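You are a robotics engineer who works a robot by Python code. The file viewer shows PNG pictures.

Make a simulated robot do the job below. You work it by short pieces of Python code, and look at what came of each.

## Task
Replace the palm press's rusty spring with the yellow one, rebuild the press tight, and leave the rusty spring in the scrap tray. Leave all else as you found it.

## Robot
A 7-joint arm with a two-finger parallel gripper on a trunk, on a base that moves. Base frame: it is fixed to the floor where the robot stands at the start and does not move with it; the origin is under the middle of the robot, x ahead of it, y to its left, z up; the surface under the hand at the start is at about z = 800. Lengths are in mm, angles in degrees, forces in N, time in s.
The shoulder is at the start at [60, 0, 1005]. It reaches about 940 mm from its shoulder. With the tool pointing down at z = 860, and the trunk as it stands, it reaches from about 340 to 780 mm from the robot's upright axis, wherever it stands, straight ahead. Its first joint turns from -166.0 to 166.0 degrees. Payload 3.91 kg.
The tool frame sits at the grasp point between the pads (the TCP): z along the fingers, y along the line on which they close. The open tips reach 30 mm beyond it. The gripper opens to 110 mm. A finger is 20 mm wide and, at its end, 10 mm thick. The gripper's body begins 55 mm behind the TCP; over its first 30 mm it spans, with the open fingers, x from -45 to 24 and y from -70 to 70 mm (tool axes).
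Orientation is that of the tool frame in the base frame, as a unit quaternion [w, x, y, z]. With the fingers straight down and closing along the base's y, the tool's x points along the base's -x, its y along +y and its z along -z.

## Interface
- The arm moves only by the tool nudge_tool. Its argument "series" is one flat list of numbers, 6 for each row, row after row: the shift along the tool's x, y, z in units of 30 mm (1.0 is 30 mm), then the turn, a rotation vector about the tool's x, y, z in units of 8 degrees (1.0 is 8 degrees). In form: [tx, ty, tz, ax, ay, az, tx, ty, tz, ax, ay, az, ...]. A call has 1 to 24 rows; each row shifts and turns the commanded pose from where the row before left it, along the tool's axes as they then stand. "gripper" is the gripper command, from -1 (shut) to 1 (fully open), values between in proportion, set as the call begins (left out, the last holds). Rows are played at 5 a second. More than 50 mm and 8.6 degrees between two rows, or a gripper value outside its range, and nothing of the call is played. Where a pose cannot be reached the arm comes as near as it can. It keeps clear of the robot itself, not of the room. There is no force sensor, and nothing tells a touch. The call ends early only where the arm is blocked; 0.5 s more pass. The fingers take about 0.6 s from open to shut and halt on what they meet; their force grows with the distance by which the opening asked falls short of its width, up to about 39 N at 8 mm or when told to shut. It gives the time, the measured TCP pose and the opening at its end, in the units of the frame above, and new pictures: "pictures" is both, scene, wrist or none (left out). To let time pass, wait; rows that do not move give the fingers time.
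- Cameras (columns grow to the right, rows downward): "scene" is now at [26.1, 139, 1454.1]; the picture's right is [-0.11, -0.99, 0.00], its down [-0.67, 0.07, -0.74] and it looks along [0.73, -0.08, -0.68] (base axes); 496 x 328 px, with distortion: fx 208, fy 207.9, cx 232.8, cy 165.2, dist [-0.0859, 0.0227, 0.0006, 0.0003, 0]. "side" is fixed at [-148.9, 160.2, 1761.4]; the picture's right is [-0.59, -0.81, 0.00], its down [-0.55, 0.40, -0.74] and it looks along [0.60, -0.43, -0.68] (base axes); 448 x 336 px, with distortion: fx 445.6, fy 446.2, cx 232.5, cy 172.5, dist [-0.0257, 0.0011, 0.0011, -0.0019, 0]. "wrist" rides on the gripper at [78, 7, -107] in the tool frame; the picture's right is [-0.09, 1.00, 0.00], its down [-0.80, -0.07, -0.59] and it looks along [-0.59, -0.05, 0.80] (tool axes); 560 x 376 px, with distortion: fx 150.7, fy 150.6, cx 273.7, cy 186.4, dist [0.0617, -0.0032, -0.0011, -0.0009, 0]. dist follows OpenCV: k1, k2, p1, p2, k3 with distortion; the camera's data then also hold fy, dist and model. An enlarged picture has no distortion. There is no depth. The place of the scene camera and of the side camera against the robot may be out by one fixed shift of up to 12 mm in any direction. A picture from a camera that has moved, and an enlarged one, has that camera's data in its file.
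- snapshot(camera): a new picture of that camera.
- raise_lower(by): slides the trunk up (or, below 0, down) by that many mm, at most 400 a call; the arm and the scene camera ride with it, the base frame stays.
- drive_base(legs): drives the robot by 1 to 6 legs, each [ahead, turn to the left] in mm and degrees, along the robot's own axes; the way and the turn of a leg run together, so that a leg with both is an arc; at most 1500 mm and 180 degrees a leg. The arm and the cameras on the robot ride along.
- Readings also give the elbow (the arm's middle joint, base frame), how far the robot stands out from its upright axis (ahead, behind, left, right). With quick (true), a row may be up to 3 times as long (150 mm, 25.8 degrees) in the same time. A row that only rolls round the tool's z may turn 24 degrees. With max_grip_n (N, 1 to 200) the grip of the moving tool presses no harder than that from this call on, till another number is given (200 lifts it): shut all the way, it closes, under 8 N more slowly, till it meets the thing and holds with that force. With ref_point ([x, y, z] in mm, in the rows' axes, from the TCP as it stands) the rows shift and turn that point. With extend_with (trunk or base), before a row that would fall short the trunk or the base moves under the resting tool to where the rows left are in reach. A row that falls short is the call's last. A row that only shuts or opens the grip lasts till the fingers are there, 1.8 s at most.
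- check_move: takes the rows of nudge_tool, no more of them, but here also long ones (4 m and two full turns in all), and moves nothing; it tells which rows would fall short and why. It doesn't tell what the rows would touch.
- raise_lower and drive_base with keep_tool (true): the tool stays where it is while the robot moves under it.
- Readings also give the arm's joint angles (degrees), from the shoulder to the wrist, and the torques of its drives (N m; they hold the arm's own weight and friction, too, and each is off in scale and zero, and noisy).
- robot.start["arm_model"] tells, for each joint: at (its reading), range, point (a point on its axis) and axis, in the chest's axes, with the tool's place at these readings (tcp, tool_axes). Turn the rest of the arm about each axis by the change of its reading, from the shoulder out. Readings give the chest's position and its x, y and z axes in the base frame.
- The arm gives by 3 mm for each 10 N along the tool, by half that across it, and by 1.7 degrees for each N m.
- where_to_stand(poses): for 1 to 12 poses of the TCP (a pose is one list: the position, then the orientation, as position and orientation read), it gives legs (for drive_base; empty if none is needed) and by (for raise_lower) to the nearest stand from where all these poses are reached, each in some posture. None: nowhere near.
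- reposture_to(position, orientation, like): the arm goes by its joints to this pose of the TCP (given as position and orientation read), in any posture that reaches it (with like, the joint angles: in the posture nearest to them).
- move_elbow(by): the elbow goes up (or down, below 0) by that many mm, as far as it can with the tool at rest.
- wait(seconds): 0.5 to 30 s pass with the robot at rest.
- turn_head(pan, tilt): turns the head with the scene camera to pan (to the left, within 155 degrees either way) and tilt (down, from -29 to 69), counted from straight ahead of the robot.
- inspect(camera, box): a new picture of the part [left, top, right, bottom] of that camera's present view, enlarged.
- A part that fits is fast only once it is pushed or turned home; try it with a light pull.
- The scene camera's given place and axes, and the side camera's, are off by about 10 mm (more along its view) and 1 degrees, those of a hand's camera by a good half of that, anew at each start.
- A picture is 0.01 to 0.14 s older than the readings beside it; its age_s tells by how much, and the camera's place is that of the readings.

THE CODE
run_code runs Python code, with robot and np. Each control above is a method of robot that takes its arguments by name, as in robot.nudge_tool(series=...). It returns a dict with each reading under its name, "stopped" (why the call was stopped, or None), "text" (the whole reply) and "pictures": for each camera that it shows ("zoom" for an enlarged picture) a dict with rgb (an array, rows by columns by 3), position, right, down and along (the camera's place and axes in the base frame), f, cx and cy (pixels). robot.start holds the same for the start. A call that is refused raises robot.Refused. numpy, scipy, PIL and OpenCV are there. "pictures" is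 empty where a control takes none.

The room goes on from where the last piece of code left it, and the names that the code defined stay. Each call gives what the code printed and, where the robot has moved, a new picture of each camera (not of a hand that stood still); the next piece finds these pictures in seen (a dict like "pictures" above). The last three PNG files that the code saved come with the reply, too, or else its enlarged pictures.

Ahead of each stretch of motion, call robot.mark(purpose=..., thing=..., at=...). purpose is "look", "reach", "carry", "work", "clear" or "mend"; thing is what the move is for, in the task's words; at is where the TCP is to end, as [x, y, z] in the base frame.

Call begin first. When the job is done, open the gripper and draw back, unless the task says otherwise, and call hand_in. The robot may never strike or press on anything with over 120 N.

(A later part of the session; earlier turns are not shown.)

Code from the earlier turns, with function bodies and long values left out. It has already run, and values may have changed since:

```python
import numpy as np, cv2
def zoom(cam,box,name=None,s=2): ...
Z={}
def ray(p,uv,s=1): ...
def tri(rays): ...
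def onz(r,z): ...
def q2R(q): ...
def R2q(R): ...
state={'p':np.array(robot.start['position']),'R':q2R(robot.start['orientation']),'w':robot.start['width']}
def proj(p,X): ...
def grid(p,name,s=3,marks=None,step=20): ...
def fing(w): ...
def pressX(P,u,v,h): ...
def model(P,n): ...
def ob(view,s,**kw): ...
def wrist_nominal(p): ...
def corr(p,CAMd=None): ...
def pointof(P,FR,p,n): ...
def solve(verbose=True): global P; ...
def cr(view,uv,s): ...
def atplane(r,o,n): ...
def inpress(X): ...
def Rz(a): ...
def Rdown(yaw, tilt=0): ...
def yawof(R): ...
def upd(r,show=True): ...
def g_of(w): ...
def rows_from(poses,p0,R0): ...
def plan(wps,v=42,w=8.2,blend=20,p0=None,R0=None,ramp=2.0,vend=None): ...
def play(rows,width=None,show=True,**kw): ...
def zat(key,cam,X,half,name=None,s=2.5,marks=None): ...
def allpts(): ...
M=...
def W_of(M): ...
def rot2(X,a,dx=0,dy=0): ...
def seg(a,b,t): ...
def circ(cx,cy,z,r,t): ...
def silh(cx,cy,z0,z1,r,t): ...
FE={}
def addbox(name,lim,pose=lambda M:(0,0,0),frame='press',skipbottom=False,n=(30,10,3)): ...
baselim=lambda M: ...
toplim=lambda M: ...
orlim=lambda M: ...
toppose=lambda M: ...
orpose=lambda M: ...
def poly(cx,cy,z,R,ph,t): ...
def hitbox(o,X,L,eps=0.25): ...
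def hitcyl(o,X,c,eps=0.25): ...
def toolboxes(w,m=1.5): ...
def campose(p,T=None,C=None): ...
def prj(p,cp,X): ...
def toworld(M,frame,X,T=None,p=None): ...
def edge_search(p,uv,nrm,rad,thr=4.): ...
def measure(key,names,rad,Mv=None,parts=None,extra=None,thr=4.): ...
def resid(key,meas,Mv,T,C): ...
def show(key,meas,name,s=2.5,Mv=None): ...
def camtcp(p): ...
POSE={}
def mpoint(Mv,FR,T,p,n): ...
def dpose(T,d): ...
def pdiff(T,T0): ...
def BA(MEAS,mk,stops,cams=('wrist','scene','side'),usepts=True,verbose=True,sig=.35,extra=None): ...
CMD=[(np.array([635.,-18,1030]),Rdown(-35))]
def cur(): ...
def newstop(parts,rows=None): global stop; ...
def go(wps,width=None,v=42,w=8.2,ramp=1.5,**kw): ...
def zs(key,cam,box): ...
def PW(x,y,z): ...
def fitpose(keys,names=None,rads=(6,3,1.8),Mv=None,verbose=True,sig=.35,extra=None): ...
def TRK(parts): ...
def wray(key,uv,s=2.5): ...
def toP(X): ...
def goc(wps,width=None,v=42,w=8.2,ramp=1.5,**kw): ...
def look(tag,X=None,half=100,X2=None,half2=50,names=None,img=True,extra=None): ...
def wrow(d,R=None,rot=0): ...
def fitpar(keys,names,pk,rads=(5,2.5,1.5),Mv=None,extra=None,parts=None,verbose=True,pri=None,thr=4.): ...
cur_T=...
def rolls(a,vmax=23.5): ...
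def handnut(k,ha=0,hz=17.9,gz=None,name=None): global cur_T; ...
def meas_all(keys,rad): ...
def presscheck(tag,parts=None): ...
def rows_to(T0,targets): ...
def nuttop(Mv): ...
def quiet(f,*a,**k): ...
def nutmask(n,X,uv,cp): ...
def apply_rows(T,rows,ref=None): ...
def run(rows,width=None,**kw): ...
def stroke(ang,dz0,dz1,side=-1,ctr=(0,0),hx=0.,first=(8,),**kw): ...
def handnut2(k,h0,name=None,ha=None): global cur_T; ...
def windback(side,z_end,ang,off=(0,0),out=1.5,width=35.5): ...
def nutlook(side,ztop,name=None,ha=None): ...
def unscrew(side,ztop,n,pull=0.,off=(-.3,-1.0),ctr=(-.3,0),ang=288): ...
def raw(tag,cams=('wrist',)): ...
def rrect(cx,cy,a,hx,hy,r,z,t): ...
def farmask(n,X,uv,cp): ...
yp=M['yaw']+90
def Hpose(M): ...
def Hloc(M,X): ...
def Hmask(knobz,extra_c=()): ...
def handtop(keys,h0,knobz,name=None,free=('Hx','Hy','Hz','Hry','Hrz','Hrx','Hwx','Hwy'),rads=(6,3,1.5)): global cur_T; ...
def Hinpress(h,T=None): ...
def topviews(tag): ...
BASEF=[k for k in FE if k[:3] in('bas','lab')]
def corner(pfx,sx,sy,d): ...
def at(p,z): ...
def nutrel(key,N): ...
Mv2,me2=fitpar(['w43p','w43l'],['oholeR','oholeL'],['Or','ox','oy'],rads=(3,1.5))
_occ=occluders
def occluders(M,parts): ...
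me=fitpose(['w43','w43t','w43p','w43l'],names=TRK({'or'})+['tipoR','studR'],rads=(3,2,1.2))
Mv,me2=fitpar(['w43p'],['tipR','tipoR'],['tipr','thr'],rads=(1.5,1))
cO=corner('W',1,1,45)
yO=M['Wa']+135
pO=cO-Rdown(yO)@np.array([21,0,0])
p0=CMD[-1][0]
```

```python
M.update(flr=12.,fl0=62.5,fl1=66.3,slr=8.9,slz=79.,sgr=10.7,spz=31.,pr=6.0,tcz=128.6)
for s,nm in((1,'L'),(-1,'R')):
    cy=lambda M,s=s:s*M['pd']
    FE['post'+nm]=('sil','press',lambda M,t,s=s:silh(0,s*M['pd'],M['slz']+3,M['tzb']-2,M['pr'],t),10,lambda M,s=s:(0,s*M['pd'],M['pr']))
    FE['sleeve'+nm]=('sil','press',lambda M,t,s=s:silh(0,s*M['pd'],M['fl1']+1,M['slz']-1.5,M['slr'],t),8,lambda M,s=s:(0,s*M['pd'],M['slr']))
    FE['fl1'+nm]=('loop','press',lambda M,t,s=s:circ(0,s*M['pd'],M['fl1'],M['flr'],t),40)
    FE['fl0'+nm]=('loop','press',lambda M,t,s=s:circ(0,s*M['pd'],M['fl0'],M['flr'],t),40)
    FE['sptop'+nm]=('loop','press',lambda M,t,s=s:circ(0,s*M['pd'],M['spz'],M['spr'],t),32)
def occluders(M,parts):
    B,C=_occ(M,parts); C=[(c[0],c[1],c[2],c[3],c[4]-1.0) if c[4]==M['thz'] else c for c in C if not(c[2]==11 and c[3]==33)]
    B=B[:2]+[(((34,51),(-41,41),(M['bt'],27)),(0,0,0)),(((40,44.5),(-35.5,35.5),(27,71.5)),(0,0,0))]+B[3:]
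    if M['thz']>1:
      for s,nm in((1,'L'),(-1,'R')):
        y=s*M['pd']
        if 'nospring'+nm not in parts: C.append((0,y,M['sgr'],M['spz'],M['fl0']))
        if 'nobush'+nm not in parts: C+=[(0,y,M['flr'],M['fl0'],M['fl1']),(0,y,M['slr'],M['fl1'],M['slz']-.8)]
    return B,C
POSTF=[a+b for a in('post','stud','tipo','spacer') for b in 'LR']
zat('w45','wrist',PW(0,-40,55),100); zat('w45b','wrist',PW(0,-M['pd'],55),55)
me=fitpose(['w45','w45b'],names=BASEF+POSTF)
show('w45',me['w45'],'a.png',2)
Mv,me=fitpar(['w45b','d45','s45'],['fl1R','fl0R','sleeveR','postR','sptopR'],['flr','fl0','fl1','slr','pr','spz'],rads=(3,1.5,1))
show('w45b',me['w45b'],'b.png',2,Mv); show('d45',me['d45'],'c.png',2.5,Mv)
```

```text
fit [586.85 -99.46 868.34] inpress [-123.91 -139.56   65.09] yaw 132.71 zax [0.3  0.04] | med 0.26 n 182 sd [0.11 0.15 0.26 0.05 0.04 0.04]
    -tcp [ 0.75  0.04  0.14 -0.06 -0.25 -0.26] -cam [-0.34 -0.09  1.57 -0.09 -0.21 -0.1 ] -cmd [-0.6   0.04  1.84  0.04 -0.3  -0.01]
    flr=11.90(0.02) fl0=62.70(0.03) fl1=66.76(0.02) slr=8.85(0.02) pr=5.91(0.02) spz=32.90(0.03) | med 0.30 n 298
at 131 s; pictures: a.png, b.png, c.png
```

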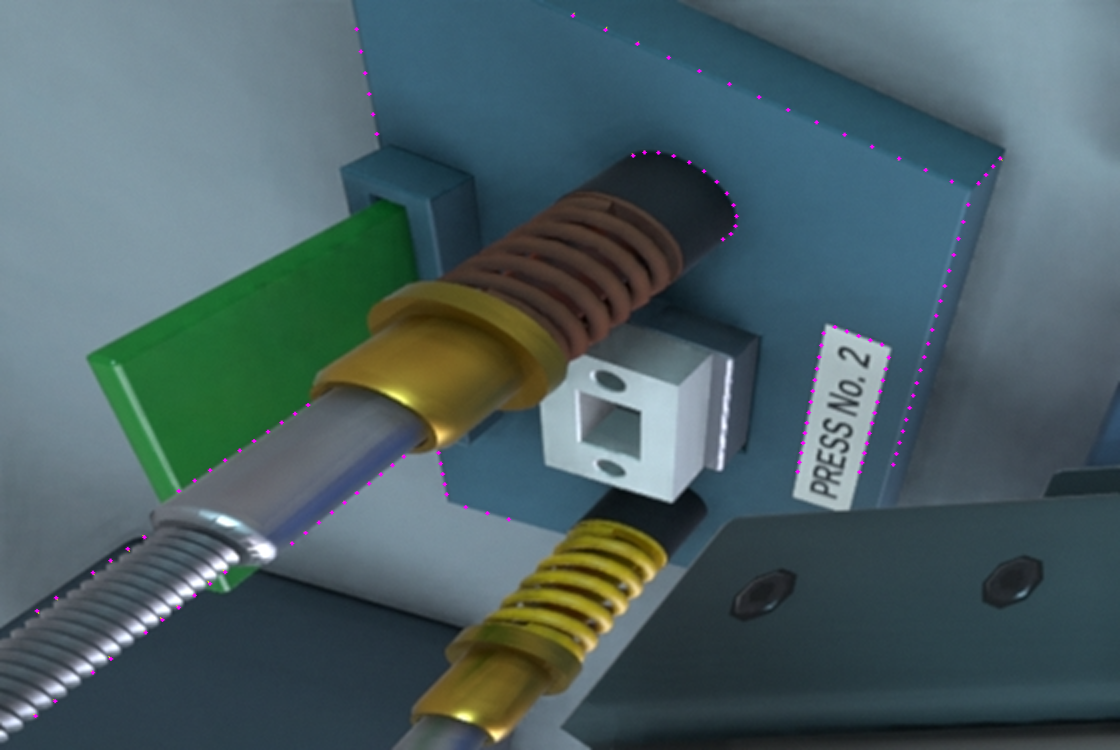

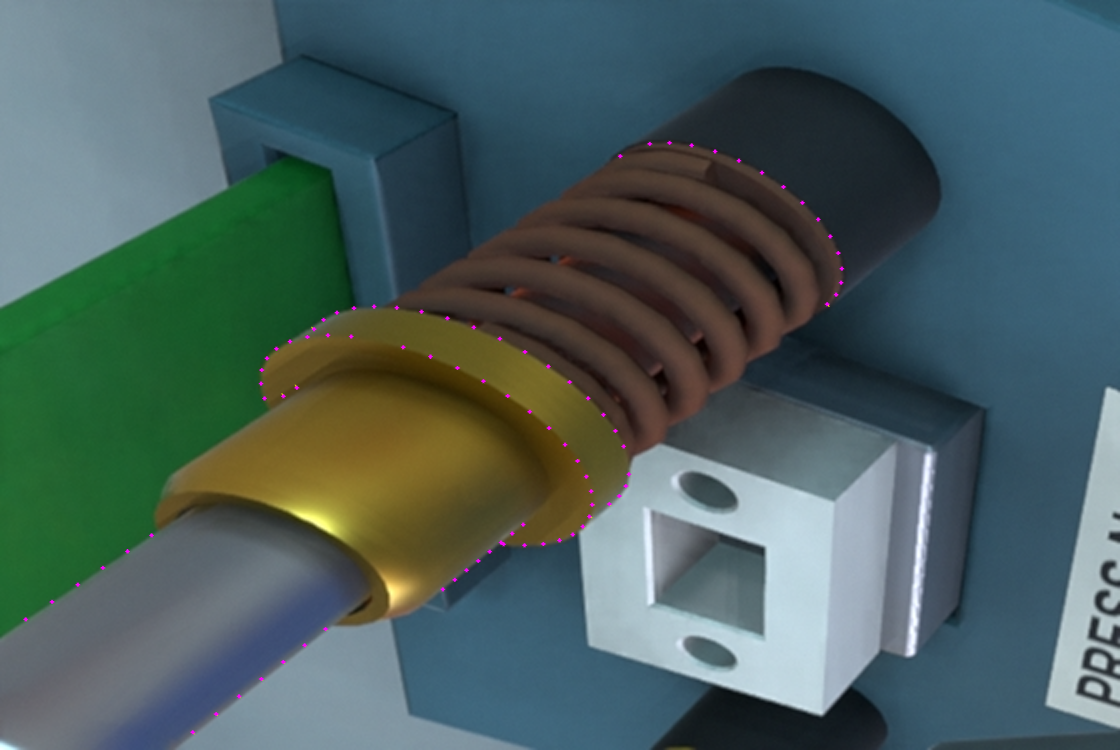

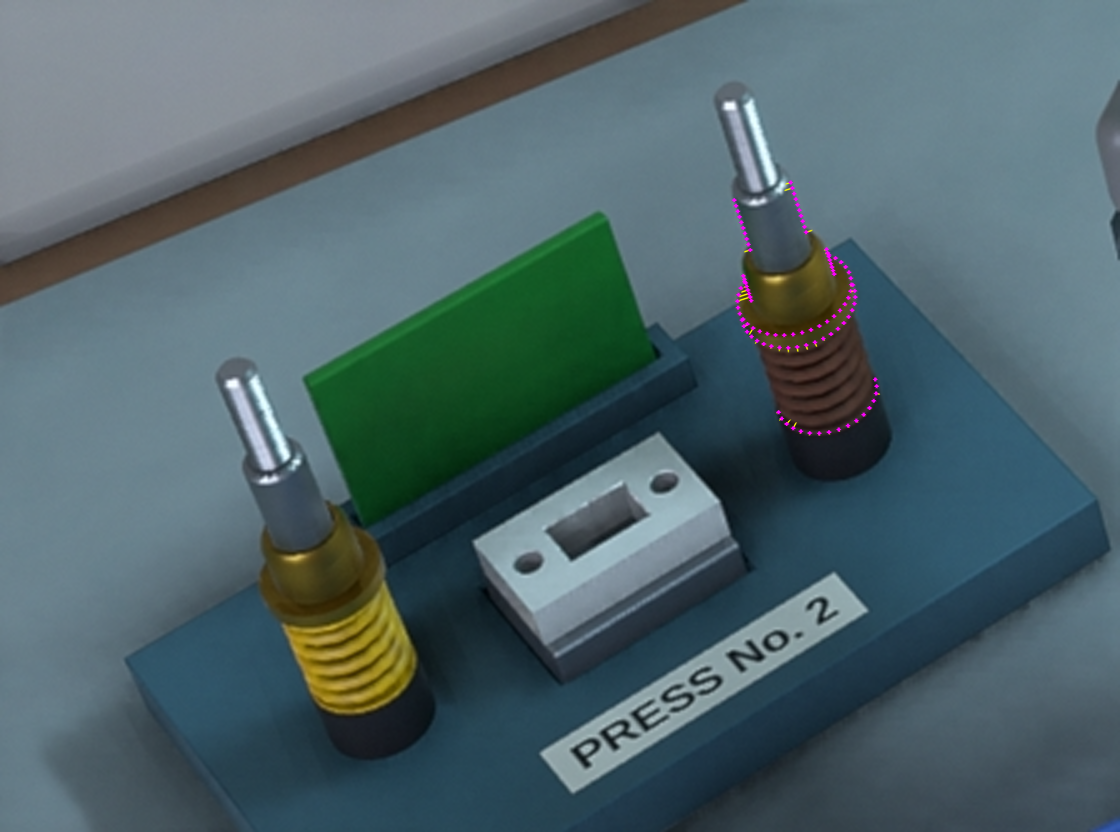

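```python
M.update({k:Mv[k] for k in('flr','fl0','fl1','slr','spz')}); M.update(pr=5.95,slz=79.5,sgr=10.6,zb=0.)
FE['botR']=('line','press',lambda M,t:seg([-M['bf'],-M['bl'],M['zb']],[M['bb'],-M['bl'],M['zb']],t),30)
FE['botF']=('line','press',lambda M,t:seg([-M['bf'],-M['bl'],M['zb']],[-M['bf'],M['bl'],M['zb']],t),40)
zat('w45c','wrist',PW(-10,-85,5),55); fitpar(['w45c','w45'],['botR','botF'],['zb'],rads=(3,1.5))
robot.mark(purpose='clear',thing='orange plate',at=at(pO,900).round().tolist())
run([wrow([0,0,1.2]),np.zeros(6)],width=46,max_grip_n=15)
state['held']=[]; topviews('w46t'); grid(Z['w46t'],'c.png',2); ORPARK=(CMD[-1],cur())
robot.mark(purpose='reach',thing='brass bush on the right post',at=PW(0,-M['pd'],99).round().tolist())
goc([(at(pO,905),Rdown(yO)),([640,-62,975],Rdown(113)),(PW(-2,-M['pd']-3,178),Rdown(yp))],v=40,ramp=1.2,width=46)
zat('w47','wrist',PW(0,-20,60),110); zat('w47f','wrist',PW(0,-M['pd'],110),55); me=fitpose(['w47','w47f'],names=BASEF+POSTF); show('w47',me['w47'],'a.png',2)
```

```text
zb=-0.78(0.03) | med 0.37 n 79
t 131.4 p [586.2 -99.4 868. ] yaw 132.97 zax [0.09 0.21] w 46.2 stop None 
   q [43.0, 46.2, 47.2, 97.0, -40.0, 55.0, -113.5] tau [-0.25, -18.19, 6.58, -5.42, -0.14, 0.03, 0.18] chest [-0.1, -0.7, 1004.8]
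   stop 46 rows 2 read-cmd [-0.6   0.15 -0.39  0.19 -0.09  0.18]
t 133.3 p [697.7  -4.  983.5] yaw 97.54 zax [-0.15 -0.17] w 46.2 stop None 
   q [20.3, 49.6, 41.3, 62.6, -31.1, 78.1, -81.0] tau [0.13, -22.07, 5.49, -6.76, -0.16, 0.05, 0.04] chest [0.0, -0.7, 1004.9]
   stop 47 rows 7 read-cmd [-1.06  0.18  2.33 -0.17  0.2   0.51]
fit [696.51  -3.6  983.83] inpress [ -3.39 -57.77 180.57] yaw 97.46 zax [-0.05 -0.27] | med 0.41 n 376 sd [0.06 0.13 0.2  0.04 0.03 0.04]
    -tcp [-1.19  0.4   0.33 -0.1  -0.1  -0.08] -cam [ 0.66 -1.21  0.06 -0.09 -0.19 -0.01] -cmd [-1.38 -0.12  2.57 -0.27  0.05  0.47]
at 133 s; pictures: scene, wrist, side, c.png, a.png
```

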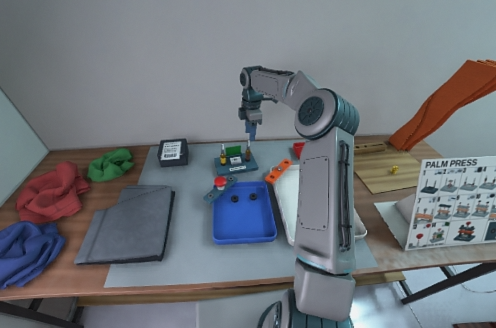

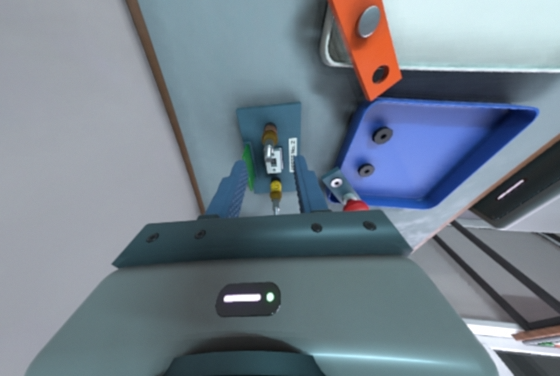

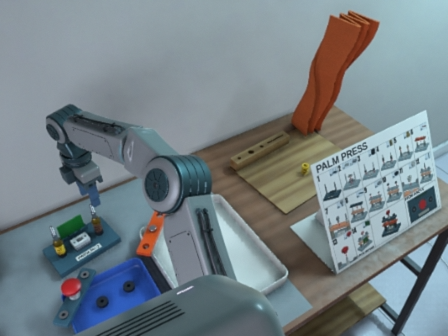

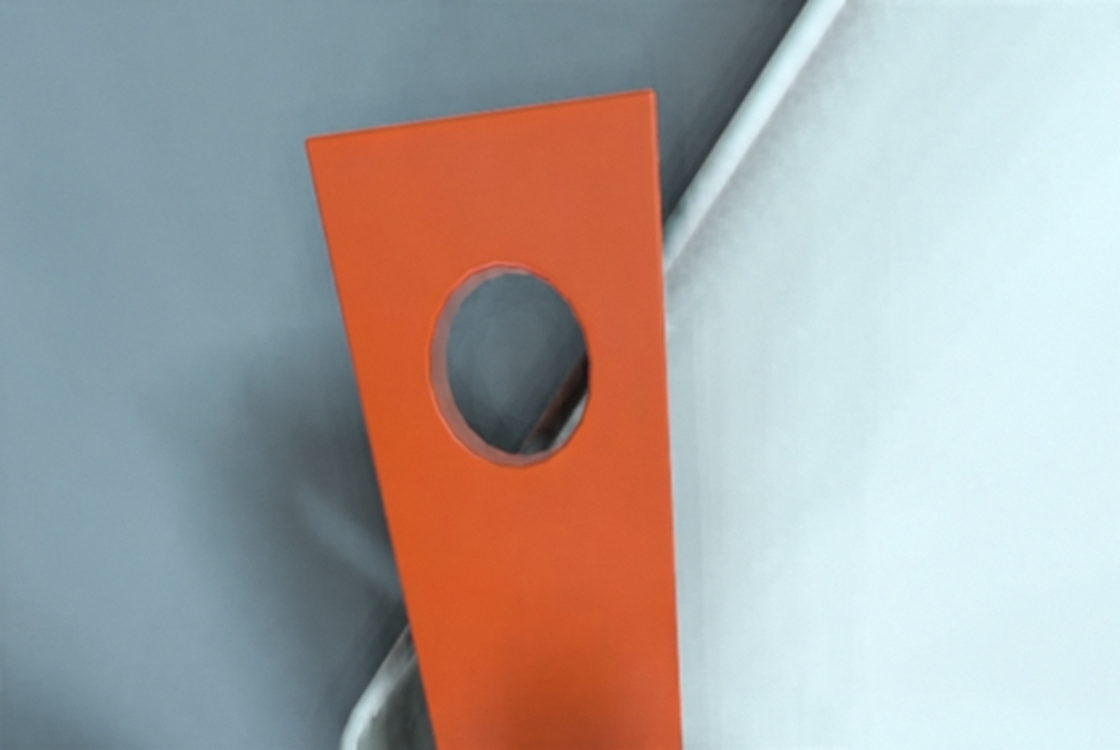

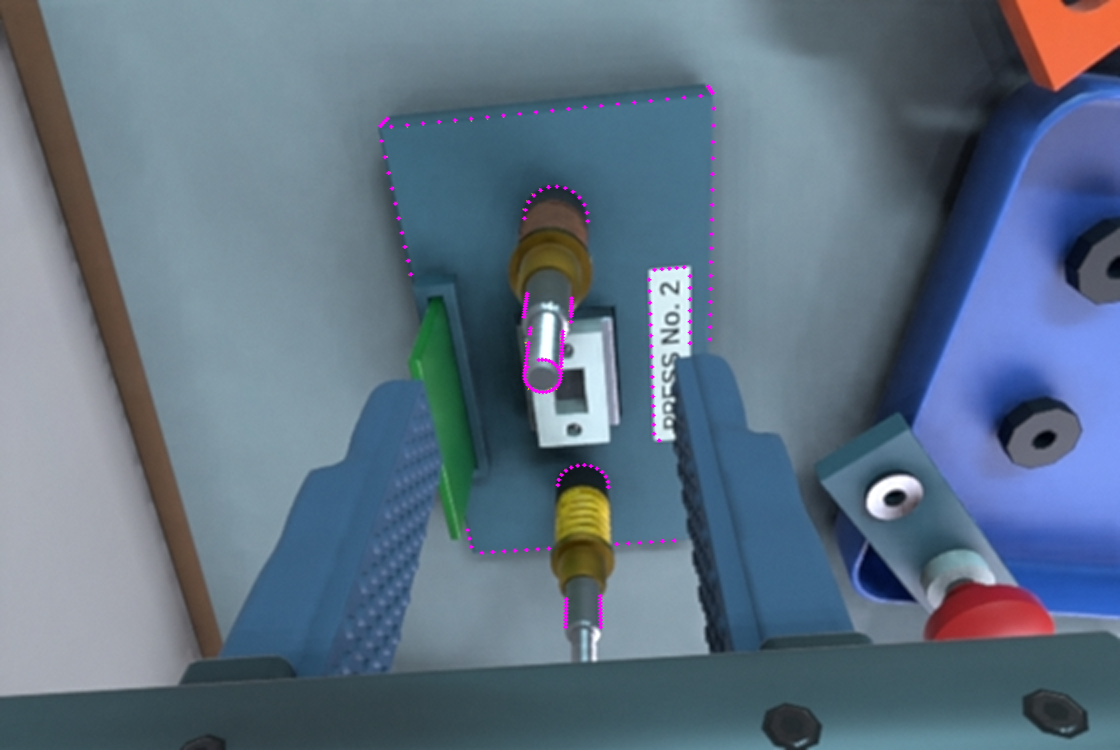

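```python
goc([(PW(0.4,-M['pd']-.6,160),Rdown(yp-.35)),(PW(0.4,-M['pd']-.6,110),None,26),(PW(0.4,-M['pd']-.6,99.3),None,7)],width=32,ramp=1.2)
def look2(tag,X=None,half=110,X2=None,names=None,name='a.png',**kw):
    zat(tag,'wrist',PW(0,-20,60) if X is None else X,half); zat(tag+'f','wrist',cur()[0]+cur()[1]@np.array([0,0,22]) if X2 is None else X2,50)
    me=fitpose([tag,tag+'f'],names=names or BASEF+POSTF,**kw)
    if name: show(tag,me[tag],name,2); show(tag+'f',me[tag+'f'],'b.png',2)
look2('w48')
```

```text
t 135.0 p [699.2  -1.7 902.3] yaw 97.06 zax [-0.31 -0.18] w 32.6 stop None 
   q [20.7, 54.5, 40.4, 67.8, -34.5, 69.6, -77.8] tau [-0.28, -22.28, 6.12, -6.58, -0.07, 0.14, 0.1] chest [-0.4, 0.1, 1005.7]
   stop 48 rows 6 read-cmd [-0.05 -0.68 -0.23 -0.18  0.28  0.35]
fit [699.43  -1.97 903.53] inpress [ -0.3  -56.51 100.28] yaw 97.06 zax [-0.18 -0.29] | med 0.31 n 209 sd [0.02 0.11 0.13 0.04 0.03 0.07]
    -tcp [ 0.23 -0.27  1.23 -0.1  -0.13  0.  ] -cam [-1.12 -0.9   1.07 -0.1  -0.07  0.12] -cmd [-0.56 -1.16  0.98 -0.29  0.18  0.41]
at 135 s; pictures: scene, wrist, side, a.png, b.png
```

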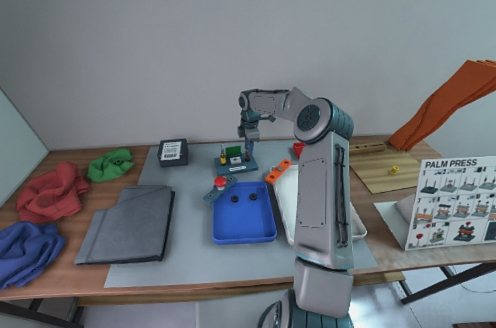

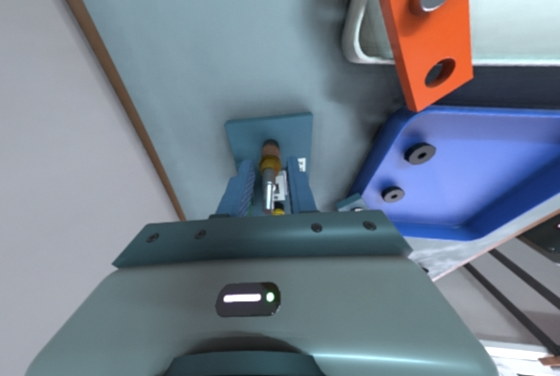

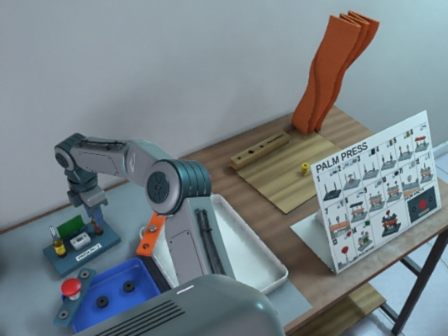

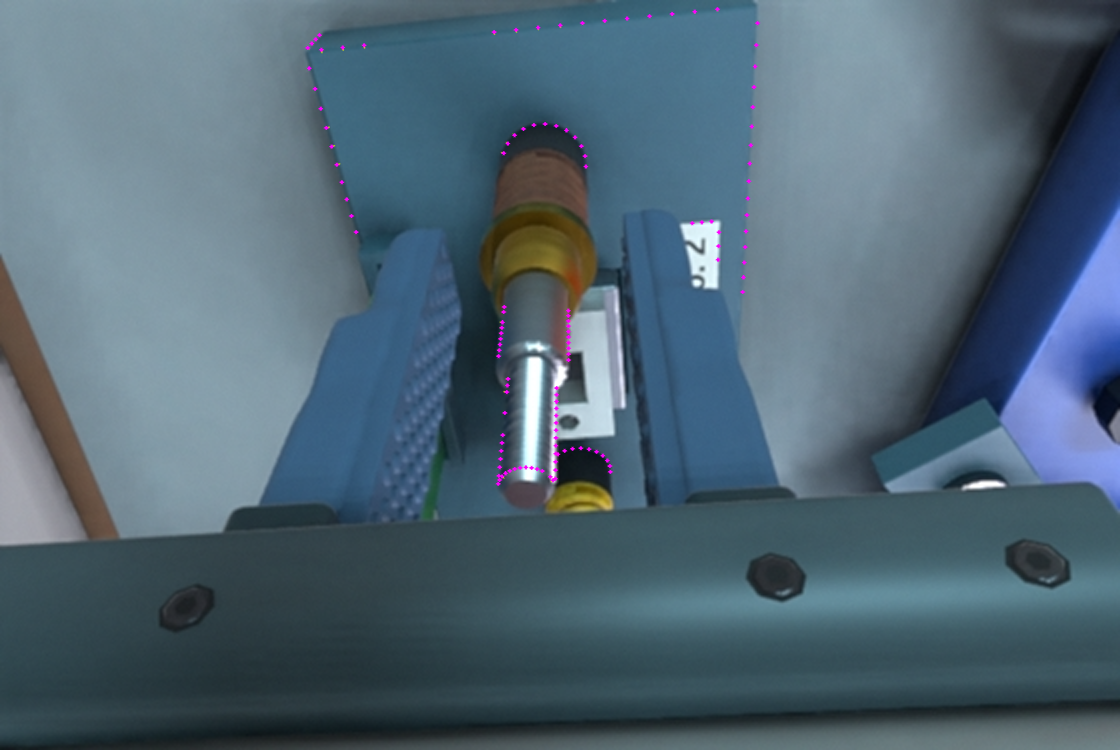

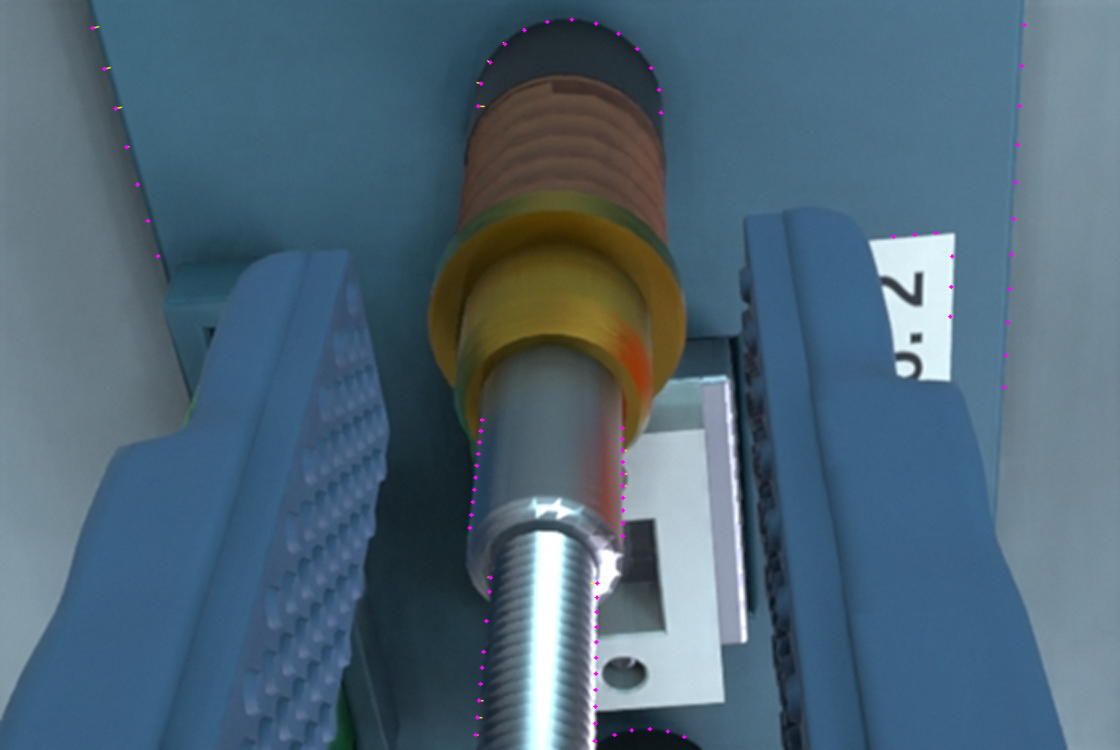

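```python
pB=np.array([716.,-135,0])
robot.mark(purpose='carry',thing='brass bush',at=at(pB,839).tolist())
run([np.zeros(6),wrow([-.1,-.6,3]),wrow([0,-.4,7]),wrow([0,0,10])],width=0,max_grip_n=20)
state['parts']={'nobushR'}; state['held']=[((-14,11),(-13,13),(20,38))]
look2('w49')
```

```text
t 137.1 p [699.3  -1.5 923.6] yaw 97.06 zax [-0.31 -0.18] w 16.5 stop None 
   q [20.6, 53.3, 40.8, 66.4, -33.7, 71.8, -78.5] tau [-0.49, -22.08, 5.76, -7.22, -0.03, 0.18, 0.07] chest [-0.3, 0.1, 1005.6]
   stop 49 rows 4 read-cmd [ 0.25  0.76  1.07 -0.18  0.3   0.39]
fit [699.93  -2.36 924.91] inpress [  0.15 -56.95 121.65] yaw 97.00 zax [-0.01 -0.17] | med 0.28 n 282 sd [0.03 0.15 0.19 0.05 0.03 0.05]
    -tcp [ 0.63 -0.86  1.31  0.01 -0.31 -0.05] -cam [-0.93 -1.99  1.14  0.01 -0.29 -0.02] -cmd [ 0.04 -0.55  2.35 -0.17  0.01  0.35]
at 137 s; pictures: scene, wrist, side, a.png, b.png
```

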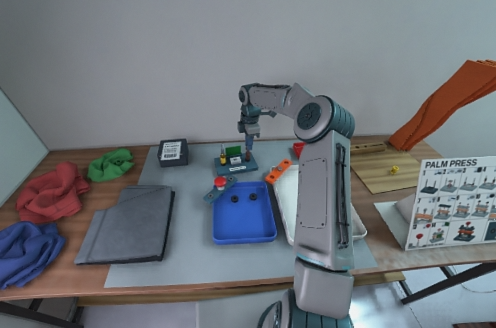

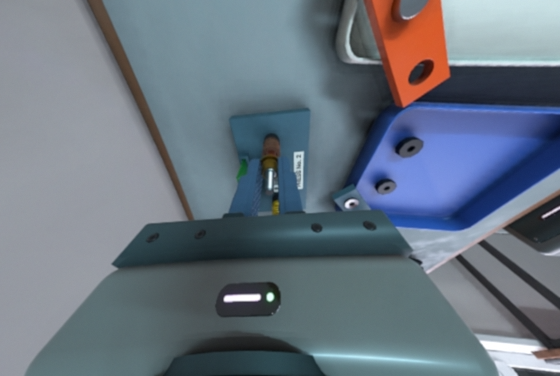

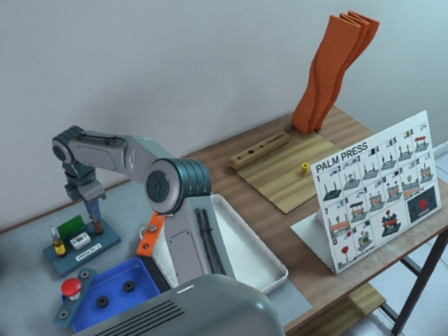

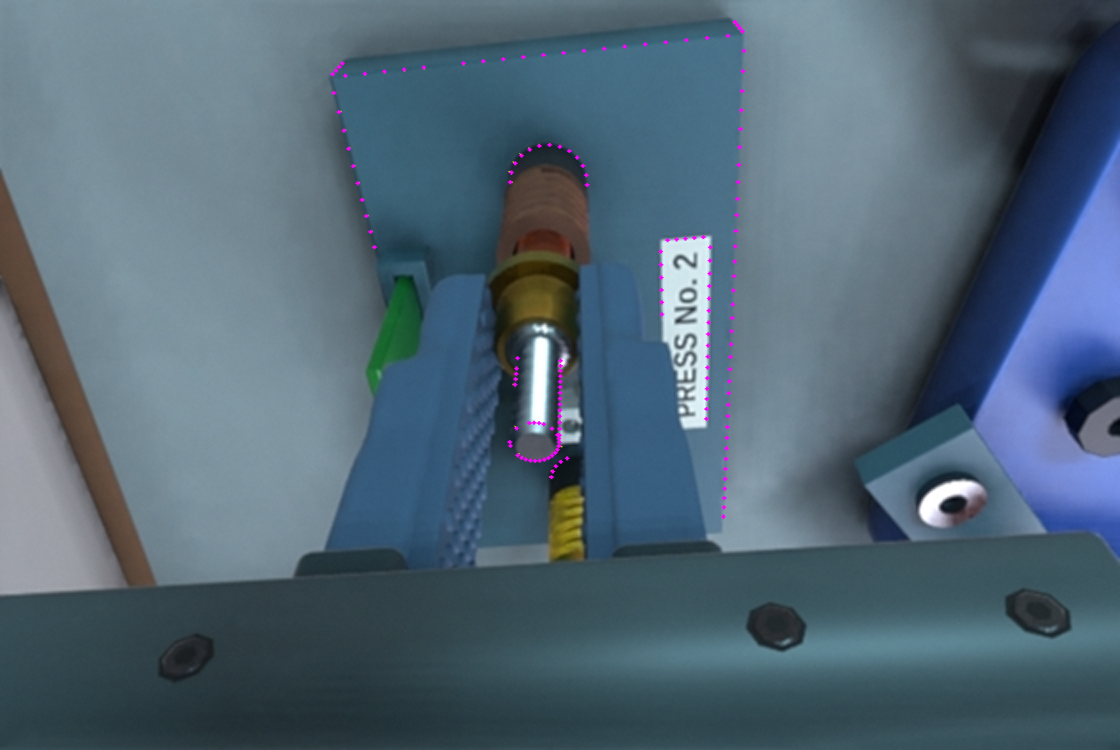

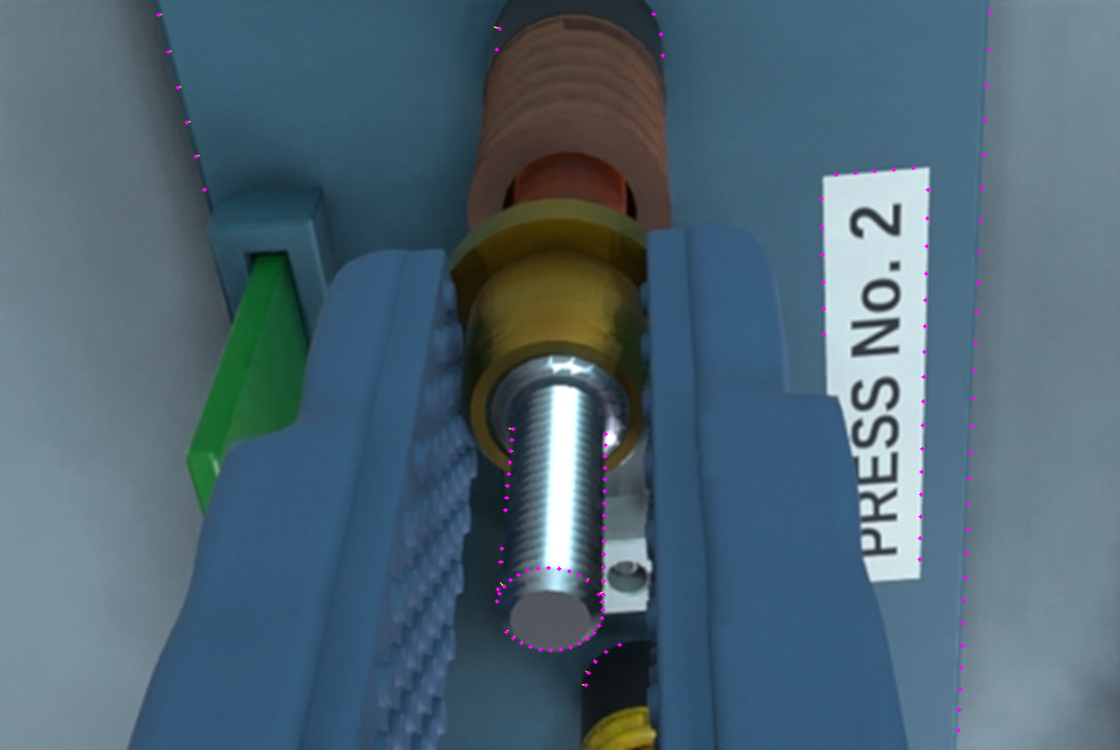

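```python
p0=CMD[-1][0]
goc([(at(p0,981),None,18),(at(p0,990)+[2,-15,0],Rdown(yp),30),([714,-120,950],Rdown(yp)),(at(pB,890),Rdown(yp)),(at(pB,850),None,20),(at(pB,839.2),None,5)],v=36,ramp=1.4)
M.update(hx=0.,hy=0.,hz=20.,Bh=17.,bri=6.4,btr=8.0)
FE['hfl0']=('loop','tool',lambda M,t:circ(M['hx'],M['hy'],M['hz']+M['Bh'],M['flr'],t),60)
FE['hfl1']=('loop','tool',lambda M,t:circ(M['hx'],M['hy'],M['hz']+M['Bh']-4.0,M['flr'],t),60)
FE['hbore']=('loop','tool',lambda M,t:circ(M['hx'],M['hy'],M['hz'],M['bri'],t),48)
FE['hbtop']=('loop','tool',lambda M,t:circ(M['hx'],M['hy'],M['hz']+.8,M['slr'],t),48)
zat('w50f','wrist',cur()[0]+cur()[1]@np.array([0,0,28]),46,'a.png',2); zat('s50','scene',at(pB,820),40,'b.png',2.5); raw('r50')
```

```text
t 140.6 p [ 717.4 -132.6  840.4] yaw 97.13 zax [ 0.1  -0.24] w 16.5 stop None 
   q [28.6, 63.0, 38.0, 59.9, -36.6, 67.6, -90.5] tau [-0.65, -23.41, 5.82, -6.49, -0.01, 0.18, 0.05] chest [0.6, 0.0, 1003.5]
   stop 50 rows 15 read-cmd [ 1.2   2.57  1.56 -0.18 -0.08  0.09]
at 141 s; pictures: scene, wrist, side, a.png, b.png
```

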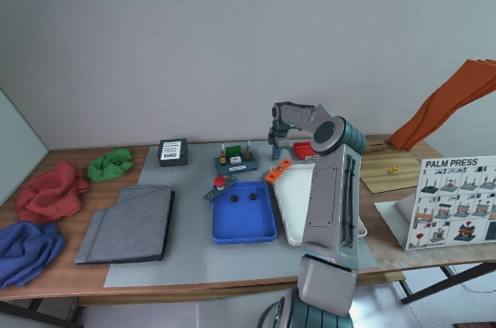

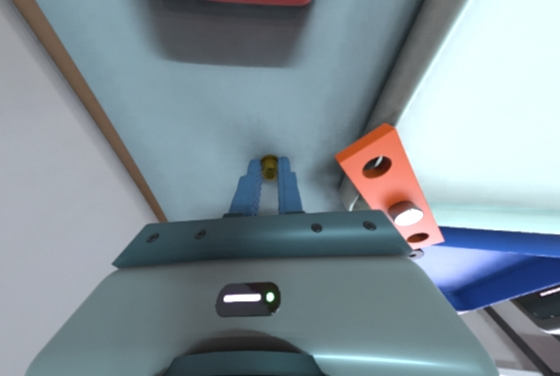

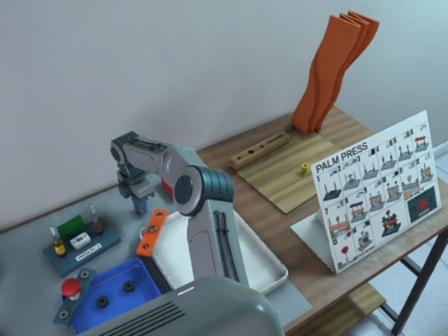

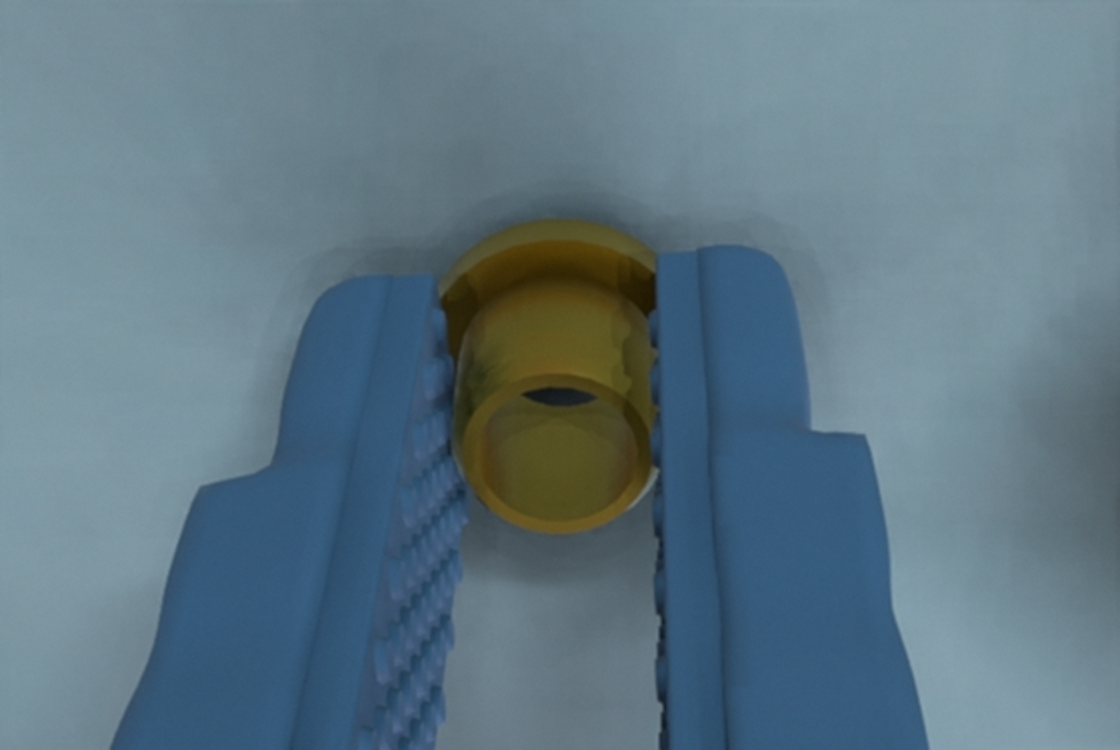

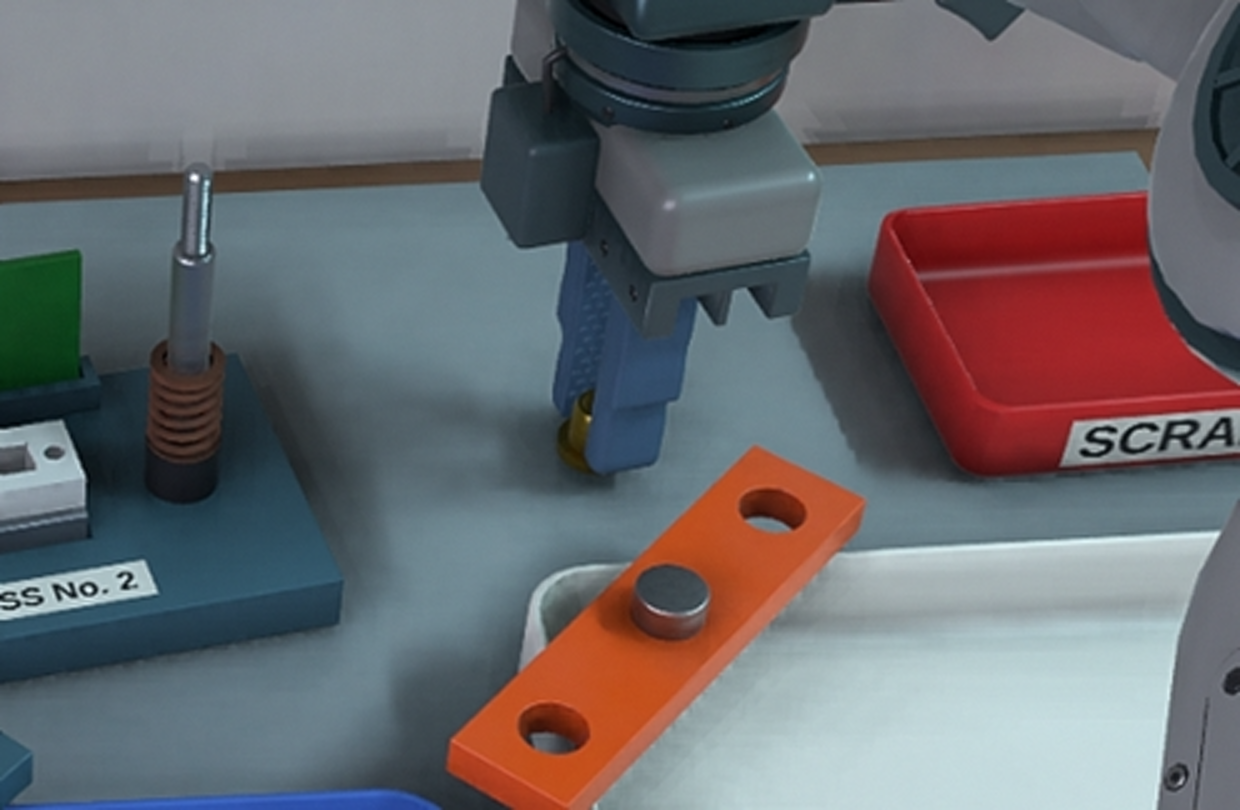

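```python
def bushmask(n,X,uv,cp):
    T=cur_T[0]; Xt=(X-T[0])@T[1]; x=Xt[:,0]-cur_T[1]
    return {'hfl0':x>4,'hfl1':x>4,'hbore':x>-99,'hbtop':x<-2}[n]
def handbush(k,h0,name=None):
    global cur_T
    cur_T=[POSE[Z[k]['stop']],h0[0]]
    Mv,me=fitpar([k],['hfl0','hfl1','hbtop'],['hx','hy','hz'],extra=bushmask,parts=set(),Mv=dict(M,thz=0.,hx=h0[0],hy=h0[1],hz=h0[2]),pri={'hz':(h0[2],h0[3] if len(h0)>3 else 1.)},rads=(6,3,1.5,1))
    if name: show(k,me[k]+measure(k,['hbore'],1,Mv,parts=set()),name,2,Mv)
    return Mv
for z in (826,830): print(z,[onz(wray('s50',uv),z).round(0) for uv in [(885,212),(980,402),(1140,195),(1235,388)]], [onz(wray('w2',uv),z).round(0) for uv in []])
robot.mark(purpose='clear',thing='brass bush',at=at(pB,880).tolist())
run([wrow([0,0,.8]),np.zeros(6)],width=32)
state['held']=[]; zat('w51f','wrist',cur()[0]+cur()[1]@np.array([0,0,28]),46); Mv=handbush('w51f',[-2,0,20.8,2],'c.png'); BUSH=cur()[0]+cur()[1]@np.array([Mv['hx'],Mv['hy'],Mv['hz']]); print(BUSH)
robot.mark(purpose='reach',thing='rusty spring',at=PW(0,-M['pd'],81).round().tolist())
goc([(at(pB,900),Rdown(yp)),([712,-95,975],Rdown(yp)),(PW(.3,-M['pd']-8,180),Rdown(yp-.35)),(PW(.3,-M['pd'],165),None),(PW(.3,-M['pd'],96),None,28),(PW(.3,-M['pd'],82),None,6)],v=40,ramp=1.2,width=33)
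look2('w52')
```

```text
826 [array([ 792., -243.,  826.]), array([ 699., -241.,  826.]), array([ 791., -327.,  826.]), array([ 696., -318.,  826.])] []
830 [array([ 787., -240.,  830.]), array([ 694., -238.,  830.]), array([ 786., -324.,  830.]), array([ 692., -315.,  830.])] []
t 141.4 p [ 716.  -132.5  840.9] yaw 97.13 zax [ 0.1  -0.24] w 32.5 stop None 
   q [28.6, 63.0, 38.1, 59.8, -36.6, 67.7, -90.5] tau [-0.48, -24.06, 6.04, -6.72, -0.05, 0.16, 0.05] chest [0.6, 0.1, 1003.5]
   stop 51 rows 2 read-cmd [ 0.57  2.48  0.98 -0.2  -0.1   0.08]
    hx=-2.90(0.08) hy=-0.25(0.03) hz=25.69(0.16) | med 0.28 n 61
[ 716.50363084 -129.70453587  815.28599118]
t 144.3 p [699.1  -0.  883.5] yaw 97.13 zax [ 0.01 -0.16] w 32.5 stop None 
   q [20.1, 55.2, 38.9, 69.1, -34.4, 66.8, -77.5] tau [0.19, -22.66, 5.96, -6.41, -0.1, 0.0, 0.14] chest [-0.2, -0.9, 1005.2]
   stop 52 rows 13 read-cmd [-0.36  0.64 -1.78 -0.17 -0.09  0.45]
fit [699.17   0.43 884.63] inpress [ -0.25 -54.1   81.37] yaw 97.07 zax [ 0.18 -0.32] | med 0.26 n 133 sd [0.02 0.15 0.15 0.12 0.03 0.09]
    -tcp [ 0.07  0.43  1.13 -0.16 -0.17 -0.06] -cam [-0.51 -0.62  1.07 -0.15 -0.01  0.01] -cmd [-0.64  0.65 -0.63 -0.32 -0.18  0.42]
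at 144 s; pictures: scene, wrist, side, c.png, a.png, b.png
```

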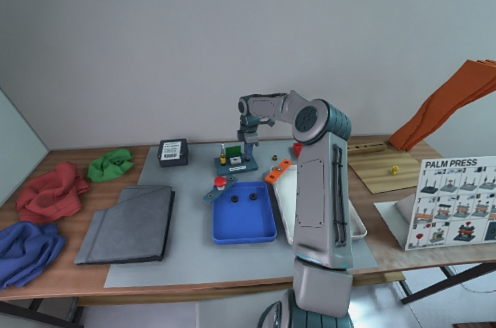

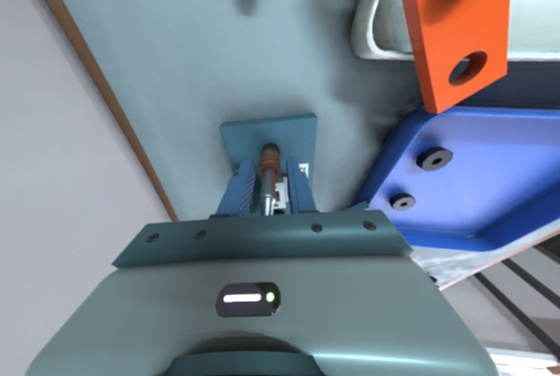

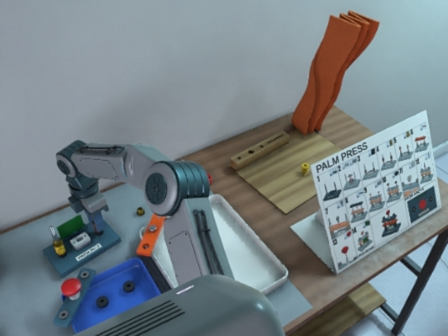

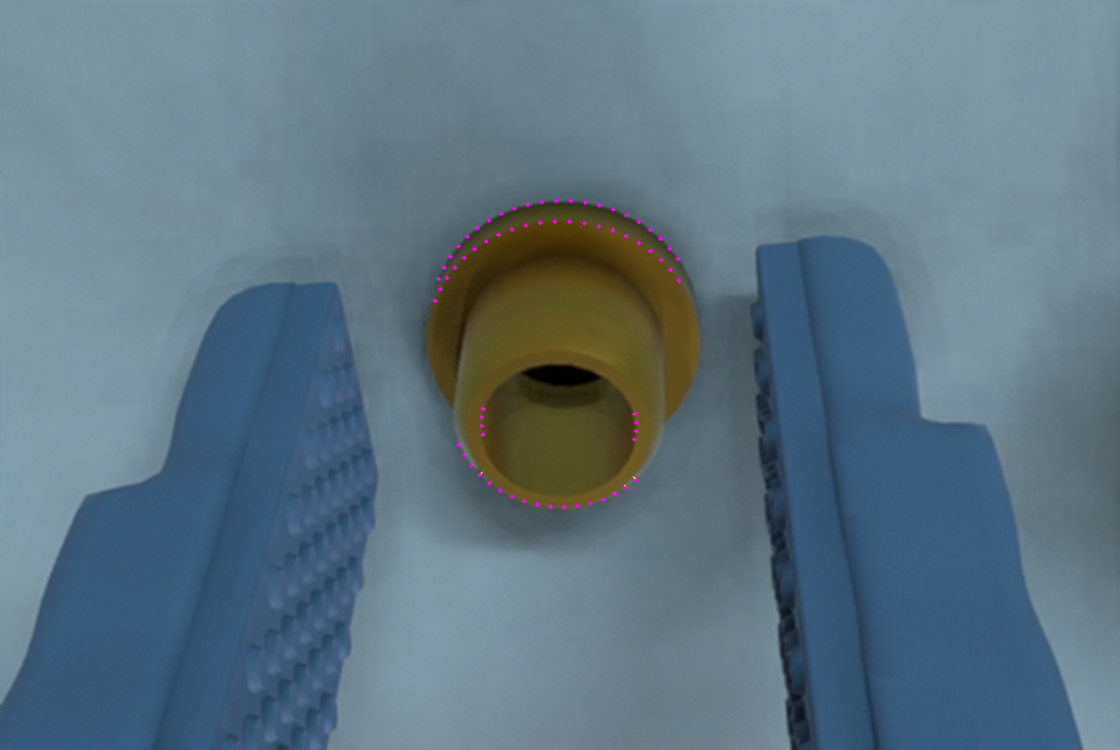

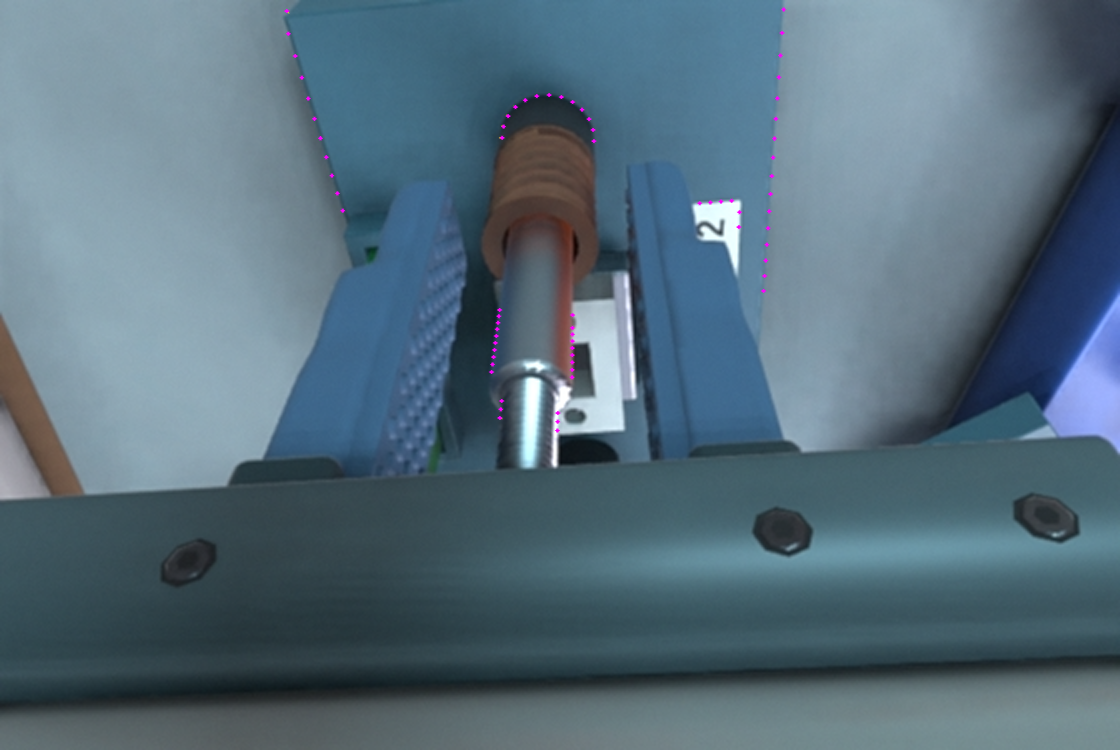

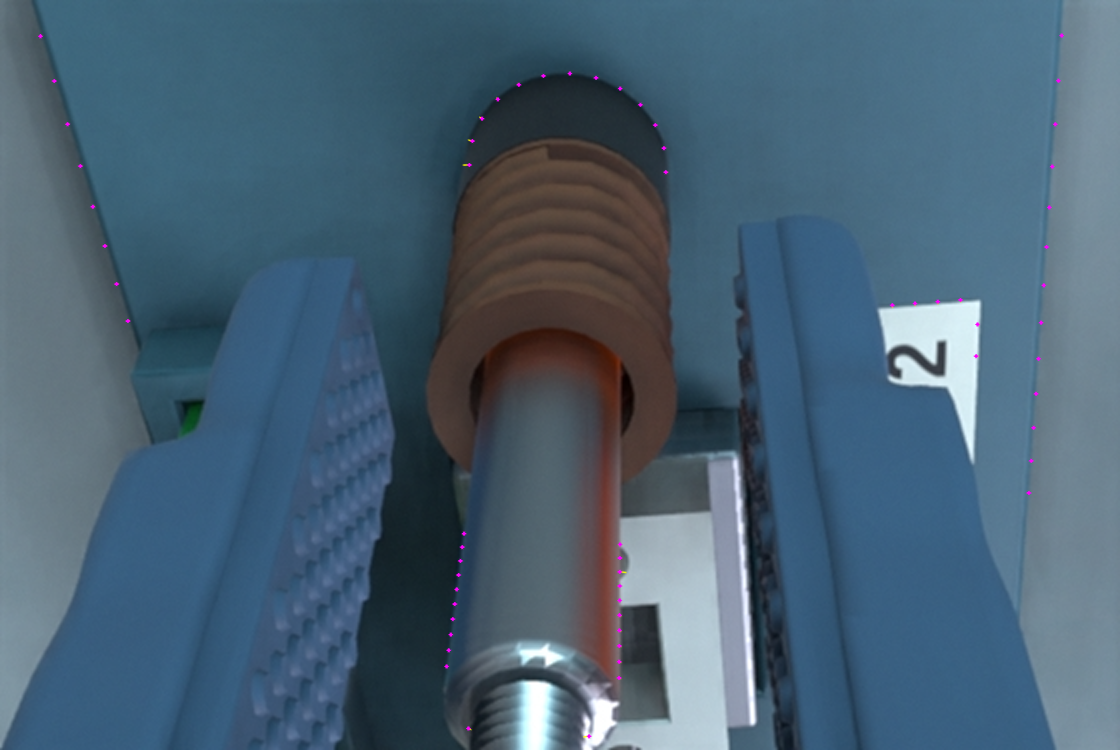

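```python
pS=np.array([722.,-280,0])
def chk(targets):
    rows=rows_from(targets,*CMD[-1]); return robot.check_move(series=[round(float(x),5) for x in rows.ravel()])['text']
print(chk([(PW(0,-M['pd'],190),Rdown(yp)),(at(pS,930),Rdown(-15)),(at(pS,849),Rdown(-15))]))
SPR=np.array([559.5,-626,823.])
for az,ti in((-90,45),(-90,35),(-100,45),(-80,35)):
    R=Rdown(az,ti); tcp=SPR+[0,0,4]-R@[0,0,20]
    print(az,ti,chk([(PW(0,-M['pd'],190),Rdown(yp)),(at(pS,930),Rdown(-15)),(np.array([620,-450,950.]),Rdown(-60,30)),(tcp-R@[0,0,60],R),(tcp,R)]))
robot.mark(purpose='carry',thing='rusty spring to the scrap tray',at=at(pS,849).tolist())
p0=CMD[-1][0]+[-.3,.2,0]
rows=rows_from(plan([(at(p0,995),None,20)],p0=CMD[-1][0],R0=CMD[-1][1],ramp=1.5),*CMD[-1])
run([np.zeros(6)]+list(rows),width=0,max_grip_n=20)
state['parts']={'nobushR','nospringR'}; state['held']=[((-12,12),(-12,12),(18,50))]
look2('w53'); zat('s53','scene',PW(0,-20,90),45,'c.png',2.5);
```

```text
every row is in reach
-90 45 every row is in reach
-90 35 every row is in reach
-100 45 every row is in reach
-80 35 every row is in reach
t 147.0 p [700.5  -2.2 995.2] yaw 97.13 zax [ 0.01 -0.16] w 20.8 stop None 
   q [20.2, 49.8, 42.7, 60.5, -31.9, 80.2, -80.4] tau [-0.53, -21.46, 5.49, -6.92, -0.11, 0.01, 0.14] chest [-1.6, -0.1, 1004.6]
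   stop 53 rows 8 read-cmd [ 0.63 -1.1  -0.3  -0.19 -0.02  0.46]
fit [699.39  -1.4  995.82] inpress [ -0.26 -55.94 192.56] yaw 97.00 zax [ 0.14 -0.29] | med 0.27 n 236 sd [0.1  0.3  0.35 0.1  0.05 0.04]
    -tcp [-1.11  0.8   0.62 -0.13 -0.13 -0.13] -cam [-0.27 -1.56  1.51 -0.08 -0.12 -0.09] -cmd [-0.12 -1.37  0.82 -0.29 -0.14  0.35]
at 147 s; pictures: scene, wrist, side, a.png, b.png, c.png
```

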